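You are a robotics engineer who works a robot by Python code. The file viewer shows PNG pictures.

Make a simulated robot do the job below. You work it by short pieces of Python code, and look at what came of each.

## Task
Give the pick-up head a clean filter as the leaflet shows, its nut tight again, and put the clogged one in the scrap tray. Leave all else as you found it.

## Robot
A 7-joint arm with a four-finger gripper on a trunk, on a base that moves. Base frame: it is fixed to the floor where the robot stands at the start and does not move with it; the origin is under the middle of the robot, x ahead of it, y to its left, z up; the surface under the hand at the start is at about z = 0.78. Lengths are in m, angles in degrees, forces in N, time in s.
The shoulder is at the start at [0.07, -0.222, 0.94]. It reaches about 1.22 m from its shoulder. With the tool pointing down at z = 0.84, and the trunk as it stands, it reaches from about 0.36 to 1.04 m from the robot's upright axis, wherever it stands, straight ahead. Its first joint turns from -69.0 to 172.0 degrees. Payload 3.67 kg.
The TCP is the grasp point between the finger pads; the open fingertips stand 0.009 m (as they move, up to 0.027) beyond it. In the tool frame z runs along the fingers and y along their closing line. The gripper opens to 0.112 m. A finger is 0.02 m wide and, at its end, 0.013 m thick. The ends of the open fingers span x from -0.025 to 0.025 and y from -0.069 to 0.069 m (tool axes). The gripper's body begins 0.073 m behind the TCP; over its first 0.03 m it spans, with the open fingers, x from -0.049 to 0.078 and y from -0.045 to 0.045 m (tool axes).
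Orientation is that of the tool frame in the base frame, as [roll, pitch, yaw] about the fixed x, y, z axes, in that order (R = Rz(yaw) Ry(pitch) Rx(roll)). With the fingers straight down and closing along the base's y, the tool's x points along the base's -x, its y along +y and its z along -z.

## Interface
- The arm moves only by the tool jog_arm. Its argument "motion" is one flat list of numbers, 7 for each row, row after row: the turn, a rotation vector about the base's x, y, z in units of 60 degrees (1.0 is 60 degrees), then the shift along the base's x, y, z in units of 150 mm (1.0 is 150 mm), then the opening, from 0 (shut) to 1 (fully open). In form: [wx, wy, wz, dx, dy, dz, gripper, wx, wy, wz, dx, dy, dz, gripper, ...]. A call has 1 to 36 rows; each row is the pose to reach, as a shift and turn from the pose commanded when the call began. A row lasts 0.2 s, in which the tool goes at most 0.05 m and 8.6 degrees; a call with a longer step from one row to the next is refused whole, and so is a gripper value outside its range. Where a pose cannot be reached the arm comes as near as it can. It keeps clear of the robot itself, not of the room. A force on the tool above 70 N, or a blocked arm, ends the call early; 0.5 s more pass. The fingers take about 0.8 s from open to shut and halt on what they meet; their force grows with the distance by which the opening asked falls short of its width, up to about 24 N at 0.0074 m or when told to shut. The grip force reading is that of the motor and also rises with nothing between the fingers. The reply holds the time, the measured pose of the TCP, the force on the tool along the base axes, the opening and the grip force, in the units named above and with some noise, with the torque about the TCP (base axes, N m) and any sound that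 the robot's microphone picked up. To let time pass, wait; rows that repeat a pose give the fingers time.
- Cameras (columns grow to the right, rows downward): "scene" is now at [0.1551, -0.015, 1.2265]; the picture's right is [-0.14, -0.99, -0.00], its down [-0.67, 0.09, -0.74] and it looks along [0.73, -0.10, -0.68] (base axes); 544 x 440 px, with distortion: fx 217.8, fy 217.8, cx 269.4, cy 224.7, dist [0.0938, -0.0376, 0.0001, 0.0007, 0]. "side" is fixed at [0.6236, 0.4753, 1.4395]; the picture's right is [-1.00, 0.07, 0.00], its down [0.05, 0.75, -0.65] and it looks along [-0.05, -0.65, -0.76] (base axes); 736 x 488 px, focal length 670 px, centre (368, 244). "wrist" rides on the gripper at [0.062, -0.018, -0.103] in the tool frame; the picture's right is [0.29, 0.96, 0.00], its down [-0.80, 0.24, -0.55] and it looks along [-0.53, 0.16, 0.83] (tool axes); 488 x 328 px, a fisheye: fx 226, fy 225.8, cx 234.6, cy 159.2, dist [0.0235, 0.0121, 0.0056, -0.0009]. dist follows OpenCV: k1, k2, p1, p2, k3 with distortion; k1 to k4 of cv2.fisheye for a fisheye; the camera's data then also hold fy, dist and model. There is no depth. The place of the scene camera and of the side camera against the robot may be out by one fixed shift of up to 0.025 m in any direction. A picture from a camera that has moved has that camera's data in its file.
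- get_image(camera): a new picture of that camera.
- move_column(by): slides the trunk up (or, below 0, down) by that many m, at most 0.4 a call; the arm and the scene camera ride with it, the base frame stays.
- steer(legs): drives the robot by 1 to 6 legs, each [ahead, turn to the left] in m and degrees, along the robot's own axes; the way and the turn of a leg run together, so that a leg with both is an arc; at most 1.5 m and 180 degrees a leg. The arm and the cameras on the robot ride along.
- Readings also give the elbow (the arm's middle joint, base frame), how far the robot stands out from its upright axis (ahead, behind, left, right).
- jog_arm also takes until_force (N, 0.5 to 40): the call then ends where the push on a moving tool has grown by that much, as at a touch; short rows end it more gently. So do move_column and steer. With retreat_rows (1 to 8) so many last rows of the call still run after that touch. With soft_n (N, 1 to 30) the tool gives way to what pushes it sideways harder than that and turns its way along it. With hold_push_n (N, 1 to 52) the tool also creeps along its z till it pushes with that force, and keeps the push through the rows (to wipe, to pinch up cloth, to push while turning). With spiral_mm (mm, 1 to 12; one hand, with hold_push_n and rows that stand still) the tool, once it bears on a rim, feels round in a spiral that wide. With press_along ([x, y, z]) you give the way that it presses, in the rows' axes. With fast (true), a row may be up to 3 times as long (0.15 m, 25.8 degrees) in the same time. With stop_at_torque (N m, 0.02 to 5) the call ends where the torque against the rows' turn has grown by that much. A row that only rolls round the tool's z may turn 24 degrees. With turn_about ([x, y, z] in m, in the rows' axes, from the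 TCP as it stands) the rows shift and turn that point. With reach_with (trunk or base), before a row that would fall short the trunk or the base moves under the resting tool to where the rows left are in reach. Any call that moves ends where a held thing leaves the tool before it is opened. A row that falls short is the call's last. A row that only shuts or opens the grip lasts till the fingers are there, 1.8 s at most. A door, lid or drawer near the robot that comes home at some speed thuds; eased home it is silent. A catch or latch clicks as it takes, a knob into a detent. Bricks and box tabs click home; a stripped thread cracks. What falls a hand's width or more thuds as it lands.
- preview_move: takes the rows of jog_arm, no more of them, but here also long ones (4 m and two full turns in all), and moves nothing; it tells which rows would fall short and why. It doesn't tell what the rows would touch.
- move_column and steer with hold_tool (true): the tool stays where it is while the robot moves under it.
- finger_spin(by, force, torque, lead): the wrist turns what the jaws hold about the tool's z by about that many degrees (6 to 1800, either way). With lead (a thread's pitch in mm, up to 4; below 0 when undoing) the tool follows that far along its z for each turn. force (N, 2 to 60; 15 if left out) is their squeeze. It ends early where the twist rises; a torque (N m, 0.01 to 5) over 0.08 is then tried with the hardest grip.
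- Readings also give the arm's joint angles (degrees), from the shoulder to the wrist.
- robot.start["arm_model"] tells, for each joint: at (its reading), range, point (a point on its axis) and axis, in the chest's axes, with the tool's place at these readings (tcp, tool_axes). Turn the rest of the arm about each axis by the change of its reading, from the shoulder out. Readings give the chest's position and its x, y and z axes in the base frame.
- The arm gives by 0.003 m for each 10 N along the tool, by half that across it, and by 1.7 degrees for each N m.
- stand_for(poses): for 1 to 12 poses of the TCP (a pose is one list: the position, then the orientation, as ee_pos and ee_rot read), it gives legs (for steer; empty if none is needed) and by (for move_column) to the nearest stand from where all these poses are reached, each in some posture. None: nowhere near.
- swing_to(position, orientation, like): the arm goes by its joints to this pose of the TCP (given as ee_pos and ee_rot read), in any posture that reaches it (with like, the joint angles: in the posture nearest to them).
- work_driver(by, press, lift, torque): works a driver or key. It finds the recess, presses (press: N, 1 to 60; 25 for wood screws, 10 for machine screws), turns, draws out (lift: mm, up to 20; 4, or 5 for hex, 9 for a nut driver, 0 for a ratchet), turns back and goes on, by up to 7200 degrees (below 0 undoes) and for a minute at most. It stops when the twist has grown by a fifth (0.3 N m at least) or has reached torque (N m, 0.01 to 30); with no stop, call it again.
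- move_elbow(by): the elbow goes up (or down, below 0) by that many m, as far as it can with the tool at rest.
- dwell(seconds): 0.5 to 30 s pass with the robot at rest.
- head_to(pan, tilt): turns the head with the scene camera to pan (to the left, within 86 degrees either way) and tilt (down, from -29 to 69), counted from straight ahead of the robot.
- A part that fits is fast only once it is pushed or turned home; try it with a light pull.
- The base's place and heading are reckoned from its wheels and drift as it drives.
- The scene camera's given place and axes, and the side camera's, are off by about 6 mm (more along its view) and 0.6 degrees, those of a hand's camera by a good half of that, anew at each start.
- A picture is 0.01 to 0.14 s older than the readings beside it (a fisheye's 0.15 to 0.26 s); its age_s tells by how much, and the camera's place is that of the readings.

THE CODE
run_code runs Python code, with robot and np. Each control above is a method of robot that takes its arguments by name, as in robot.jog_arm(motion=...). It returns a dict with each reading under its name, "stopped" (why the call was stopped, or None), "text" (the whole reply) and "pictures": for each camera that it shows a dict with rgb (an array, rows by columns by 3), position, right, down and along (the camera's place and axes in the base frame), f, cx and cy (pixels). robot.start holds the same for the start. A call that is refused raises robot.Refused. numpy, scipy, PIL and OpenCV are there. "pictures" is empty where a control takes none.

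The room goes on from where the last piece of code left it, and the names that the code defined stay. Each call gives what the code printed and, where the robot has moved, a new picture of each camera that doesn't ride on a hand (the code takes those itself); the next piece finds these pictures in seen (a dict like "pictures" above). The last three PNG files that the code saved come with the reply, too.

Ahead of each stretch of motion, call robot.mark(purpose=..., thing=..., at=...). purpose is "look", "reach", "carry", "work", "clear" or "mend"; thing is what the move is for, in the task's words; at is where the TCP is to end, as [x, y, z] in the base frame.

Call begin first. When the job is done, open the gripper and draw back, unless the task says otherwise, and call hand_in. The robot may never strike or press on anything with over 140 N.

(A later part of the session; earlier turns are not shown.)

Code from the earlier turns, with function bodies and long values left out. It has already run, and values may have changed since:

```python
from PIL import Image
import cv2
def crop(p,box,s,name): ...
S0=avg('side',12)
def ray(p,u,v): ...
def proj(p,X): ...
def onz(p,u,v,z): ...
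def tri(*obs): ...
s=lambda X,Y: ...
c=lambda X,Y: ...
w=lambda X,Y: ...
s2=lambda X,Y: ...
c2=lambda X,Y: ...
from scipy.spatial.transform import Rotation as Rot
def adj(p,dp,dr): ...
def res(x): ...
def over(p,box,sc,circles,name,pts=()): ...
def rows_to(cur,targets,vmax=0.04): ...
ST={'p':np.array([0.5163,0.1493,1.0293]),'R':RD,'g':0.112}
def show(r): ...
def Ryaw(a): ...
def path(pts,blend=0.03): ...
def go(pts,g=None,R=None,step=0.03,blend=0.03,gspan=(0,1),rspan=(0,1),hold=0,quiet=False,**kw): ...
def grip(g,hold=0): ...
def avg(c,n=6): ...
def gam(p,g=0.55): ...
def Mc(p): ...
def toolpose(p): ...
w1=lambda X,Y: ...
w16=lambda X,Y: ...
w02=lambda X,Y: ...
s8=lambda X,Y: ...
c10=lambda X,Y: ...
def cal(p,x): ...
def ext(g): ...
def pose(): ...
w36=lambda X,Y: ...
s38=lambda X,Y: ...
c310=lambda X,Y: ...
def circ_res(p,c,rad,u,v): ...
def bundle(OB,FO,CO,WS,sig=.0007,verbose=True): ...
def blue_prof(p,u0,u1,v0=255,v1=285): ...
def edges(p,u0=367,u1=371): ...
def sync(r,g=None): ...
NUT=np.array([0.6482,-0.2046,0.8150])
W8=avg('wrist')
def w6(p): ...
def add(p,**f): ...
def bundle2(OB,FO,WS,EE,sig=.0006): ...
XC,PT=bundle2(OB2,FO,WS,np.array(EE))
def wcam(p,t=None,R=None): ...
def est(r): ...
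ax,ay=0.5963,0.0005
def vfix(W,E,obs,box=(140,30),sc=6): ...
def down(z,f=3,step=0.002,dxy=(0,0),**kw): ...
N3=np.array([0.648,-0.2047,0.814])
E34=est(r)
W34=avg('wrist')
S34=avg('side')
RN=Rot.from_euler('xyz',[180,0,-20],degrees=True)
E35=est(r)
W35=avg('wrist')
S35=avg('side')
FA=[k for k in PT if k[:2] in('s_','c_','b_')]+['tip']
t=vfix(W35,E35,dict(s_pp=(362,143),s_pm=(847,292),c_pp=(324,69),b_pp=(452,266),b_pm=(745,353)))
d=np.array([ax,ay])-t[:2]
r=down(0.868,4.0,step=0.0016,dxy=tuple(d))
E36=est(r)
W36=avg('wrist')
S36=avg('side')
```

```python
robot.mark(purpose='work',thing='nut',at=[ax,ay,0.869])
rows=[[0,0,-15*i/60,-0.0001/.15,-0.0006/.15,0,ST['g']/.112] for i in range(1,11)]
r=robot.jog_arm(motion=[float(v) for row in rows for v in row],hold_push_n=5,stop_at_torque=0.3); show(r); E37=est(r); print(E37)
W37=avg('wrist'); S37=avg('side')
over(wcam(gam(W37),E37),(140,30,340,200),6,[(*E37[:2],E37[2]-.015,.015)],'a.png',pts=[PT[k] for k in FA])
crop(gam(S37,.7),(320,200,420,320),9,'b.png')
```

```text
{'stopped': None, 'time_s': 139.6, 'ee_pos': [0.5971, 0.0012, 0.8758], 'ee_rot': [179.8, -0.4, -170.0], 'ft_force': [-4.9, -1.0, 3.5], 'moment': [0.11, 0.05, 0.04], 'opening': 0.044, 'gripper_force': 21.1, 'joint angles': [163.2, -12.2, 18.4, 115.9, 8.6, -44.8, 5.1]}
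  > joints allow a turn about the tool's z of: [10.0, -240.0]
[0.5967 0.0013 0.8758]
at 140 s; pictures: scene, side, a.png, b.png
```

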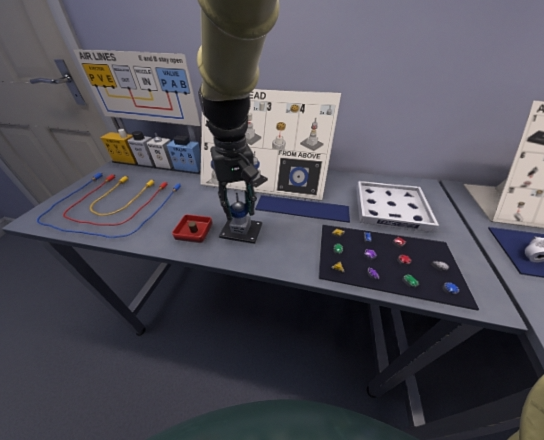

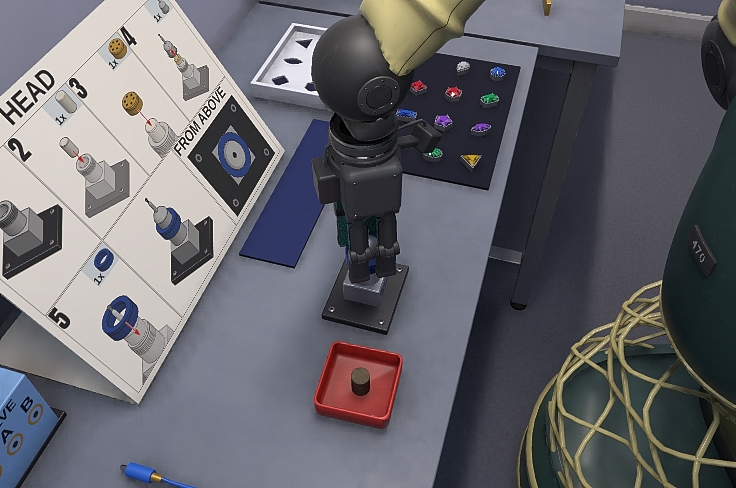

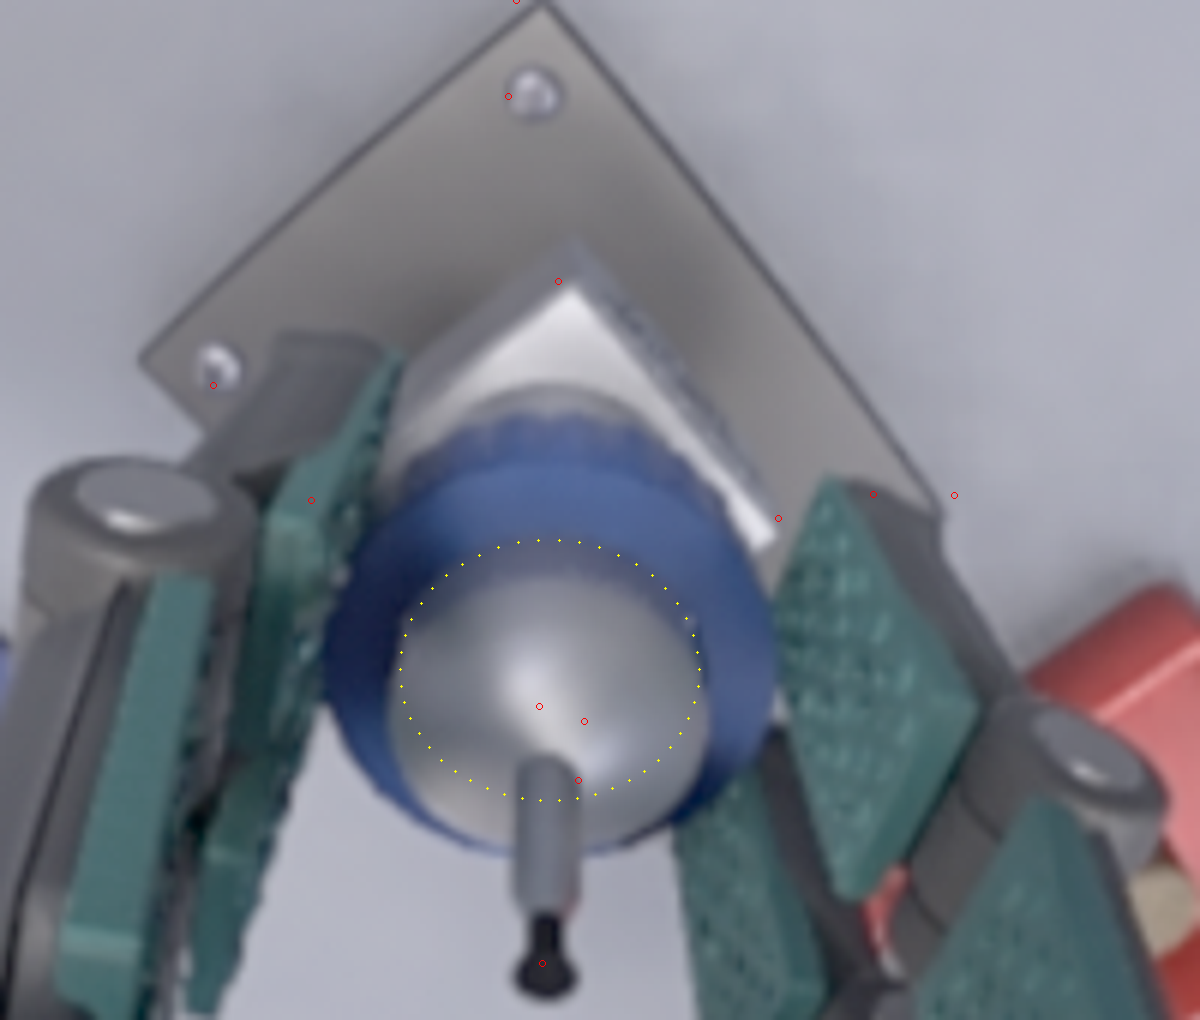

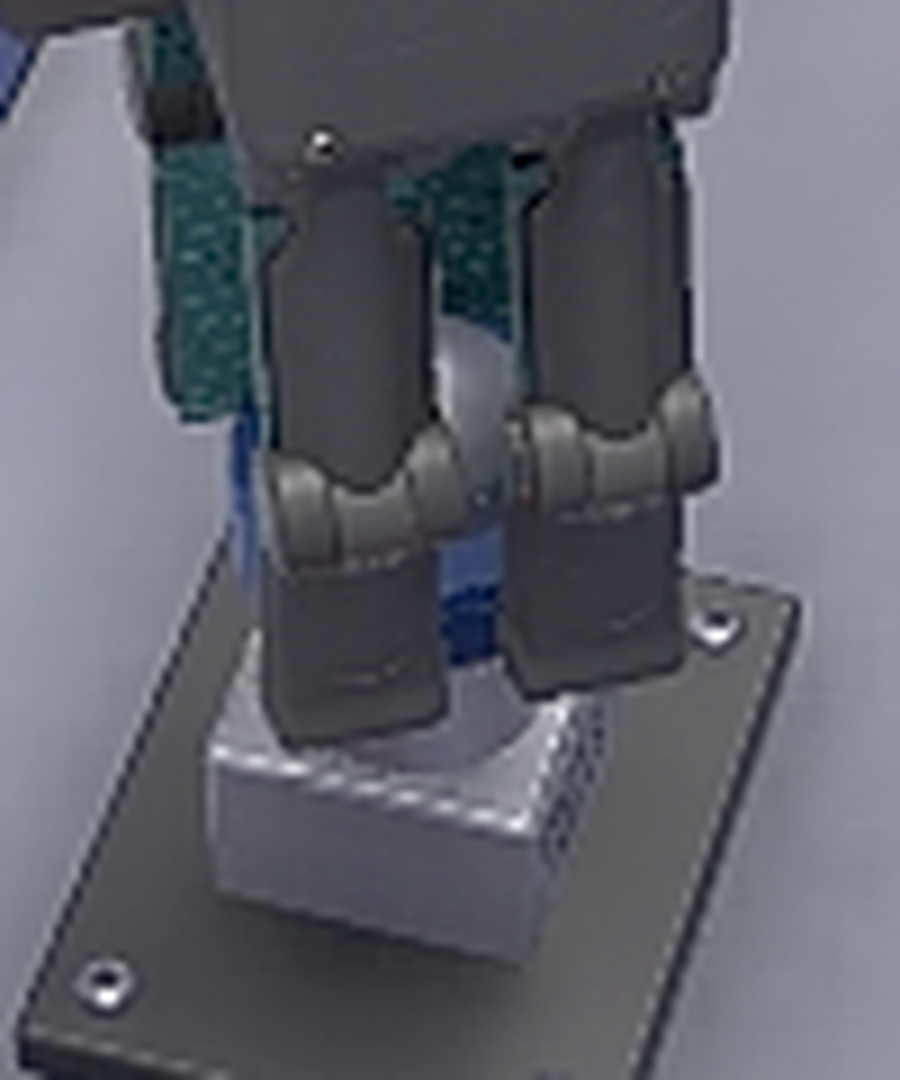

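```python
r=robot.finger_spin(by=1300,force=15,torque=0.7,lead=2.0); show(r); E38=est(r); print(E38)
W38=avg('wrist'); S38=avg('side'); C38=avg('scene')
over(wcam(gam(W38),E38),(140,50,340,220),6,[(ax,ay,.8535,.0228)],'a.png',pts=[PT[k] for k in FA])
over(cal(gam(S38,.7),XC),(320,200,420,320),9,[(ax,ay,.8535,.0228),(ax,ay,.839,.0228)],'b.png')
over(cal(gam(S0,.7),XC),(320,200,420,320),9,[(ax,ay,.8535,.0228),(ax,ay,.839,.0228)],'c.png')
```

```text
{'stopped': 'the twist at the wrist rose to the torque asked for', 'time_s': 193.9, 'ee_pos': [0.5954, 0.0007, 0.8686], 'ee_rot': [180.0, 0.1, 35.0], 'ft_force': [0.6, -0.1, 0.1], 'moment': [-0.04, 0.01, -0.01], 'opening': 0.0656, 'gripper_force': 0.0, 'joint angles': [136.7, 23.8, 54.6, 116.2, -54.0, -64.2, -144.9]}
  > mean force: [-0.98, 0.61, 0.39]
  > fingers rolled: 931.0
  > strokes: 9
  > stopped: the twist at the wrist rose to the torque asked for
[0.5958 0.0009 0.8689]
at 194 s; pictures: scene, side, a.png, b.png, c.png
```

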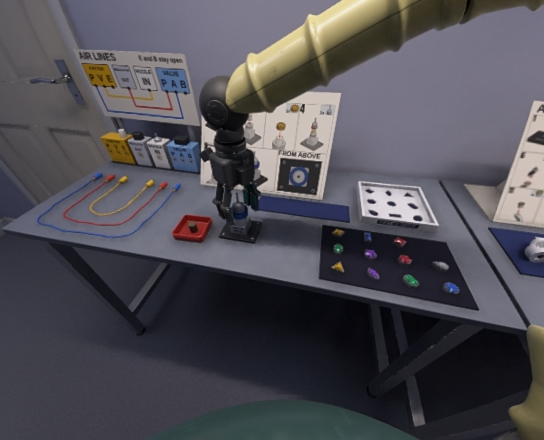

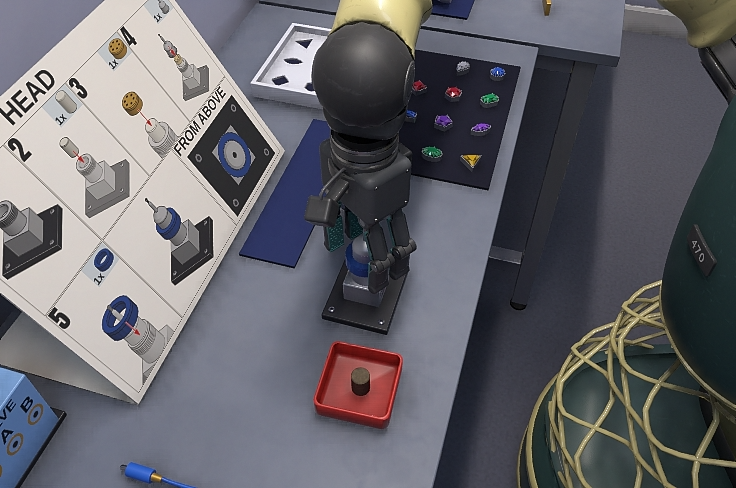

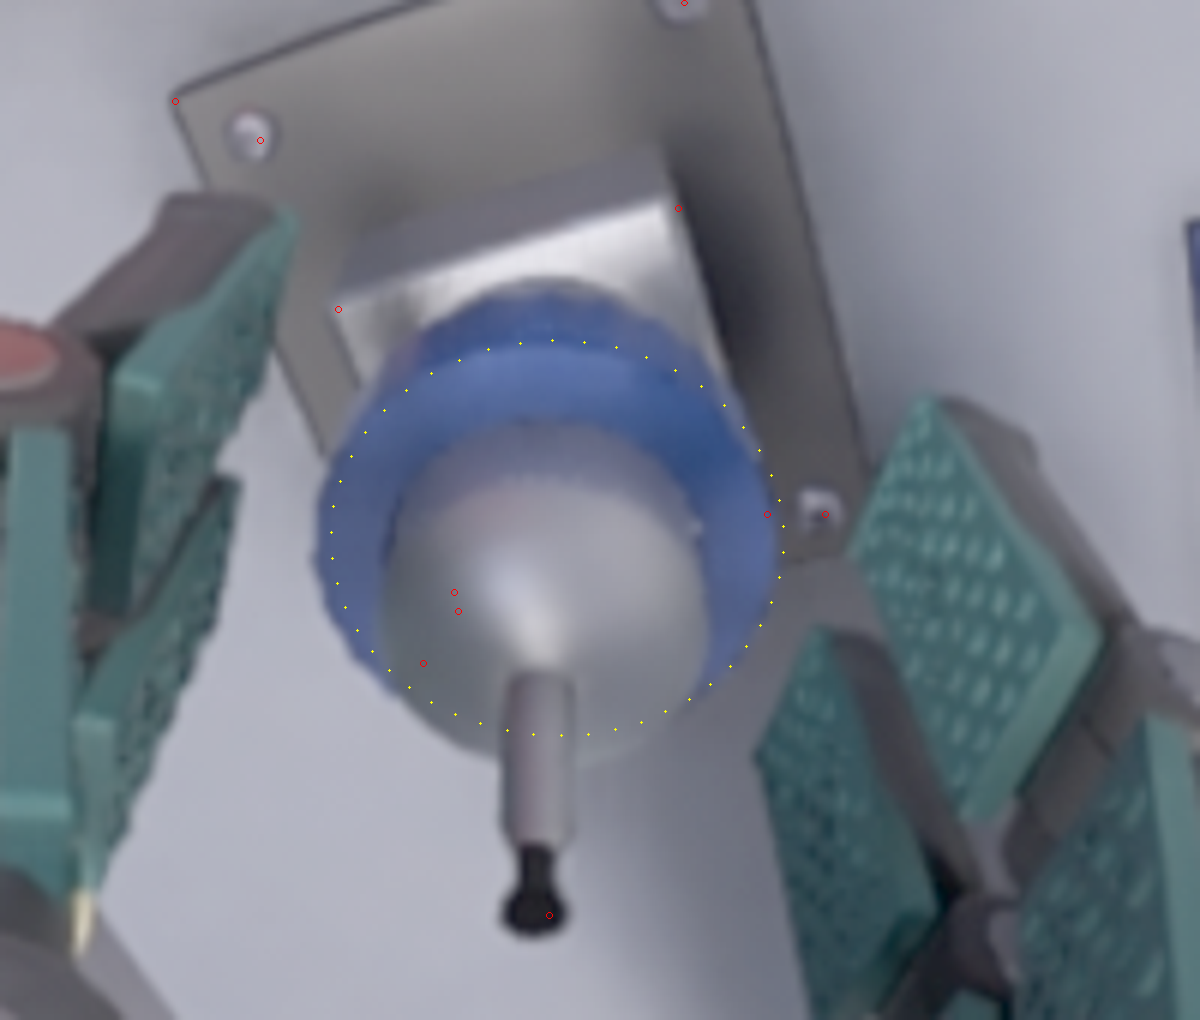

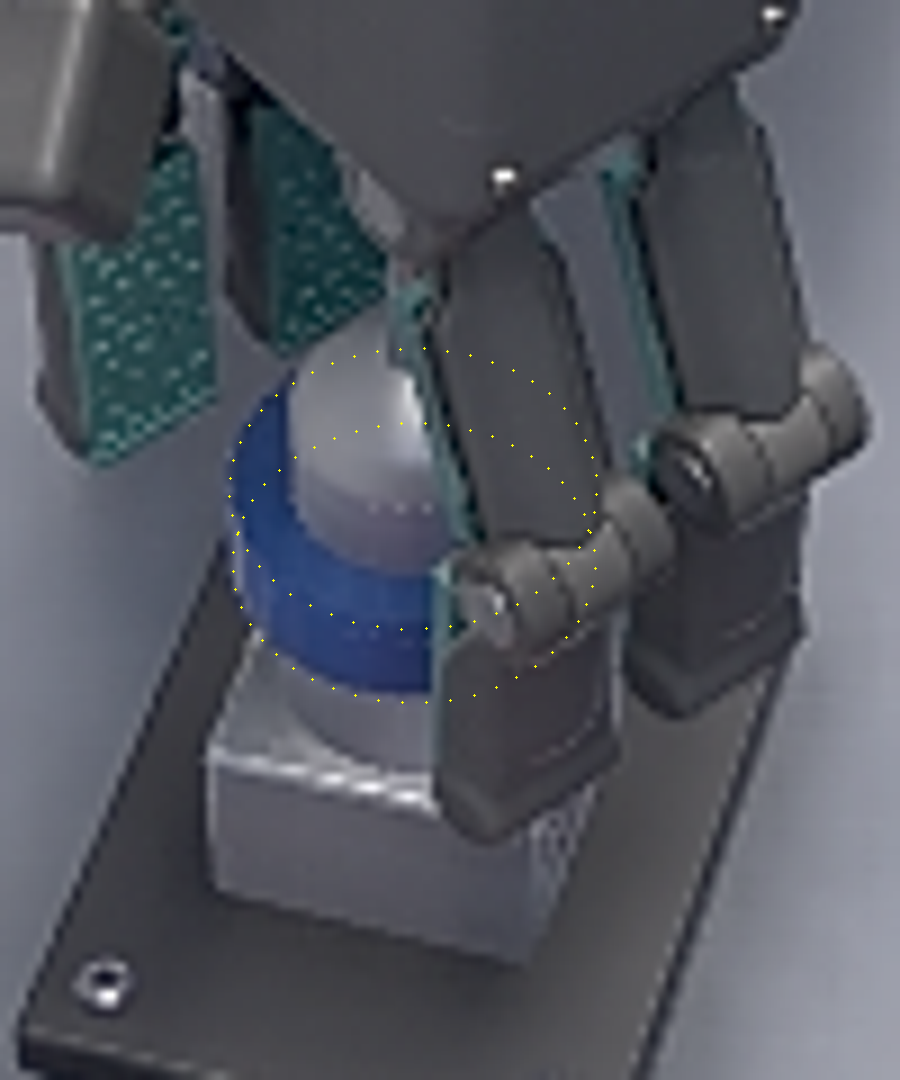

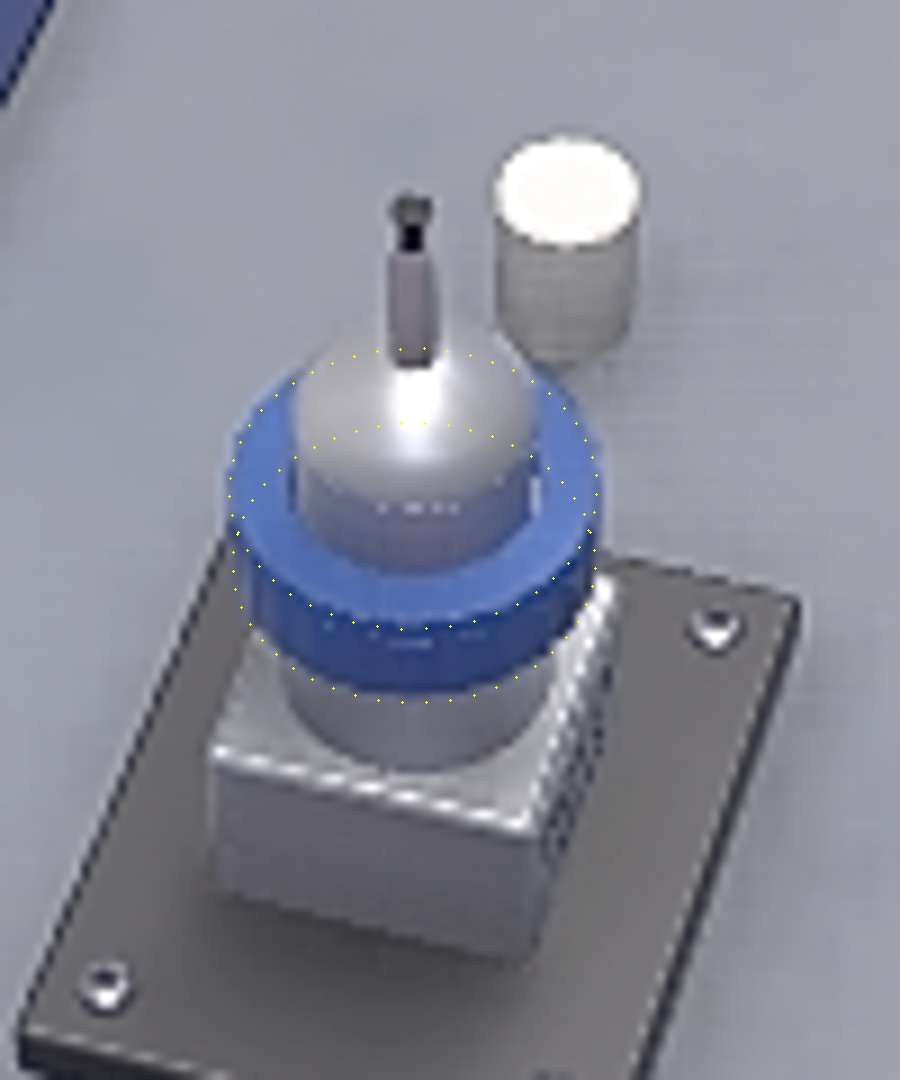

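```python
sync(r)
robot.mark(purpose='clear',thing='nut',at=[0.56,0.0,1.03])
r=go([[0.5956,0.0007,0.985],[0.56,0.0,1.03]],g=0.112,gspan=(0.0,0.6),step=0.04)
S39=avg('side',10); C39=avg('scene'); W39=avg('wrist')
Image.fromarray(np.hstack([cv2.resize(p['rgb'][205:435,305:420],None,fx=5,fy=5,interpolation=cv2.INTER_CUBIC) for p in (S0,S39)])).save('a.png')
Image.fromarray(np.clip(np.abs(S39['rgb'].astype(int)-S0['rgb'])*3,0,255).astype(np.uint8)).save('b.png')
print([edges(p,364,368) for p in (S0,S39)])
```

```text
{'stopped': None, 'time_s': 195.6, 'ee_pos': [0.5598, -0.0003, 1.0311], 'ee_rot': [179.6, 0.2, 35.1], 'ft_force': [-0.1, 0.1, -0.2], 'moment': [0.0, 0.03, 0.02], 'opening': 0.1121, 'gripper_force': 0.0, 'joint angles': [146.3, 26.5, 61.8, 111.8, -43.0, -77.9, -148.3]}
  > joints allow a turn about the tool's z of: [350.0, -40.0]
[np.float64(277.98133333333334), np.float64(277.62087286527515)]
at 196 s; pictures: scene, side, a.png, b.png
```

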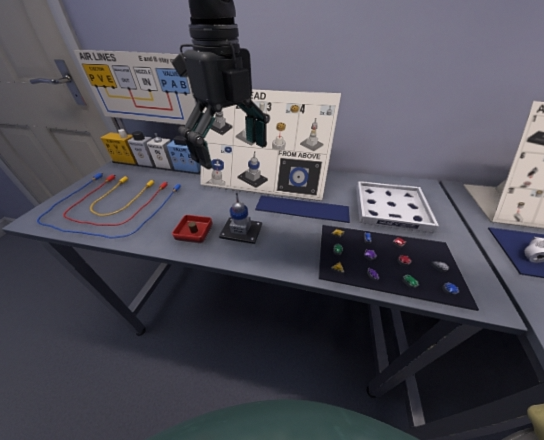

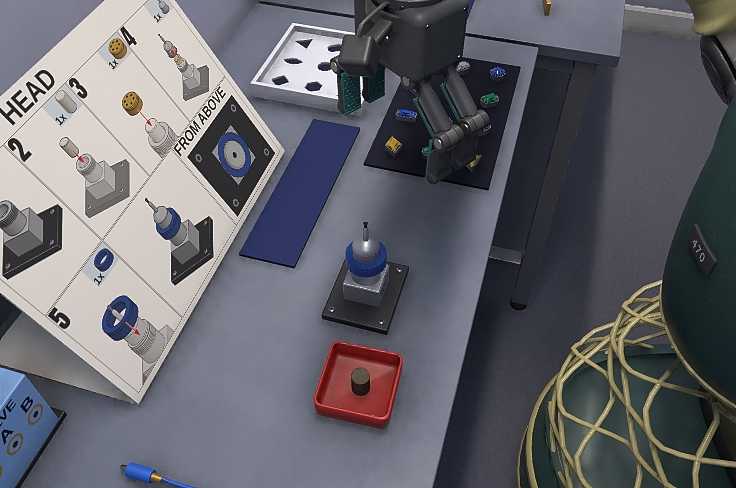

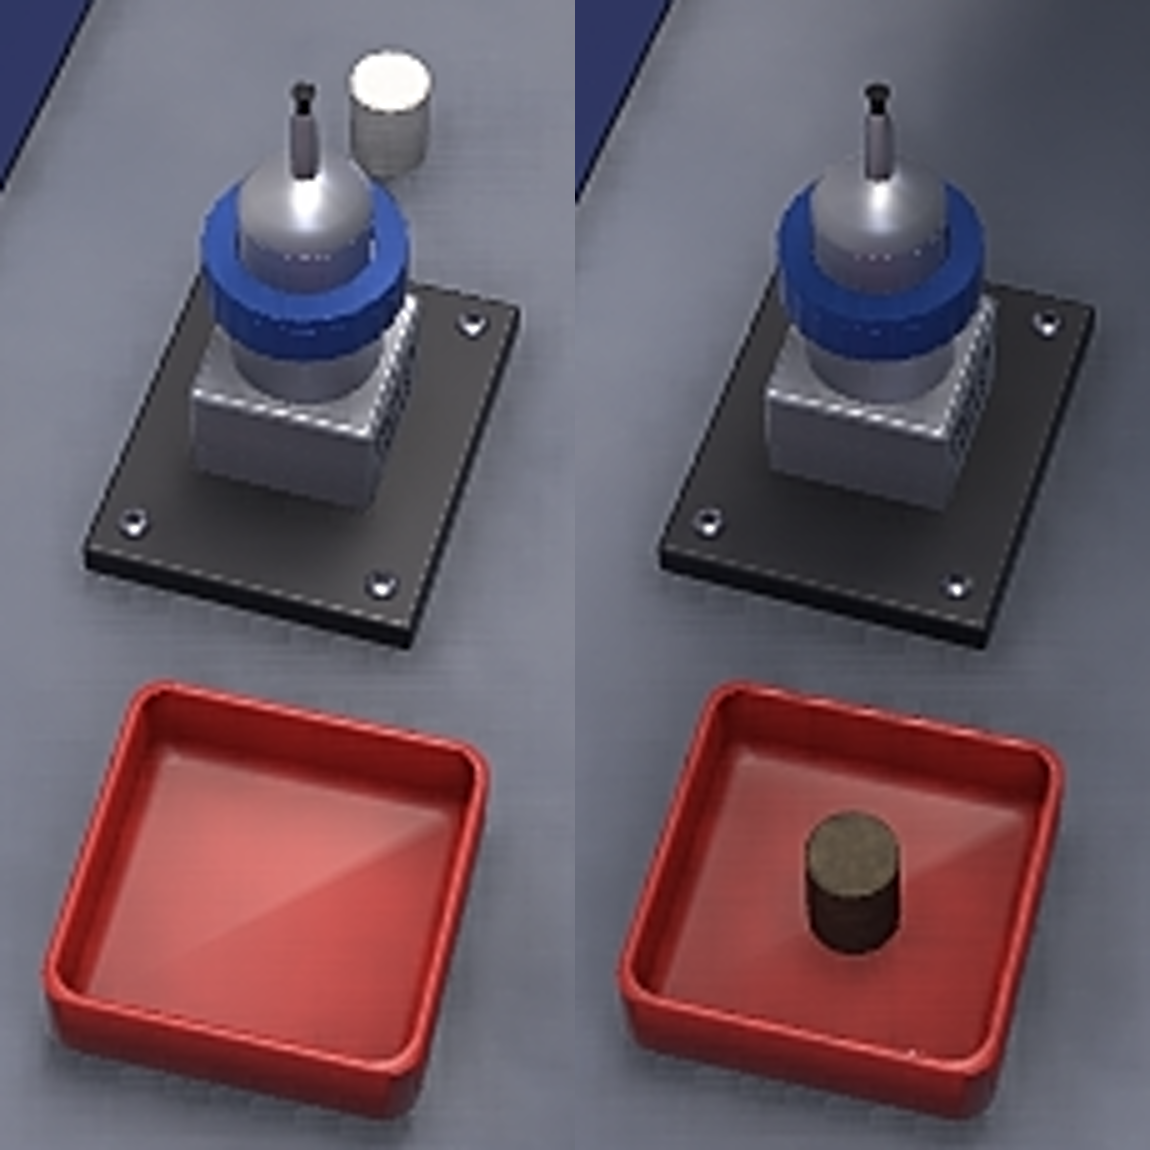

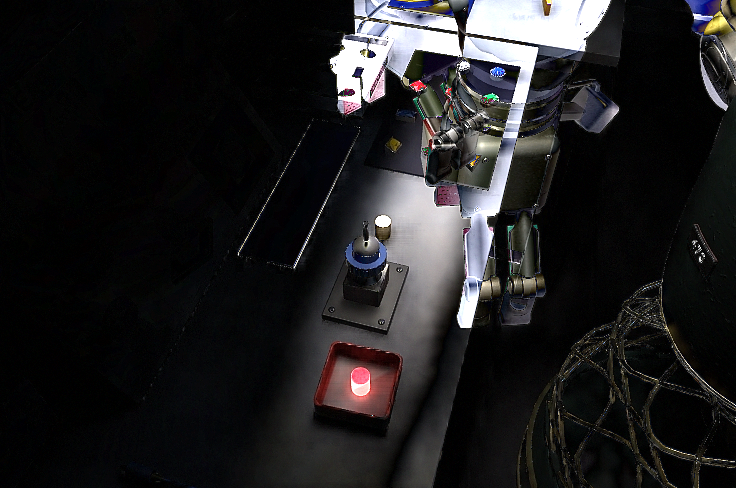

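Request:
hand_in()

```text
Handed in.
```

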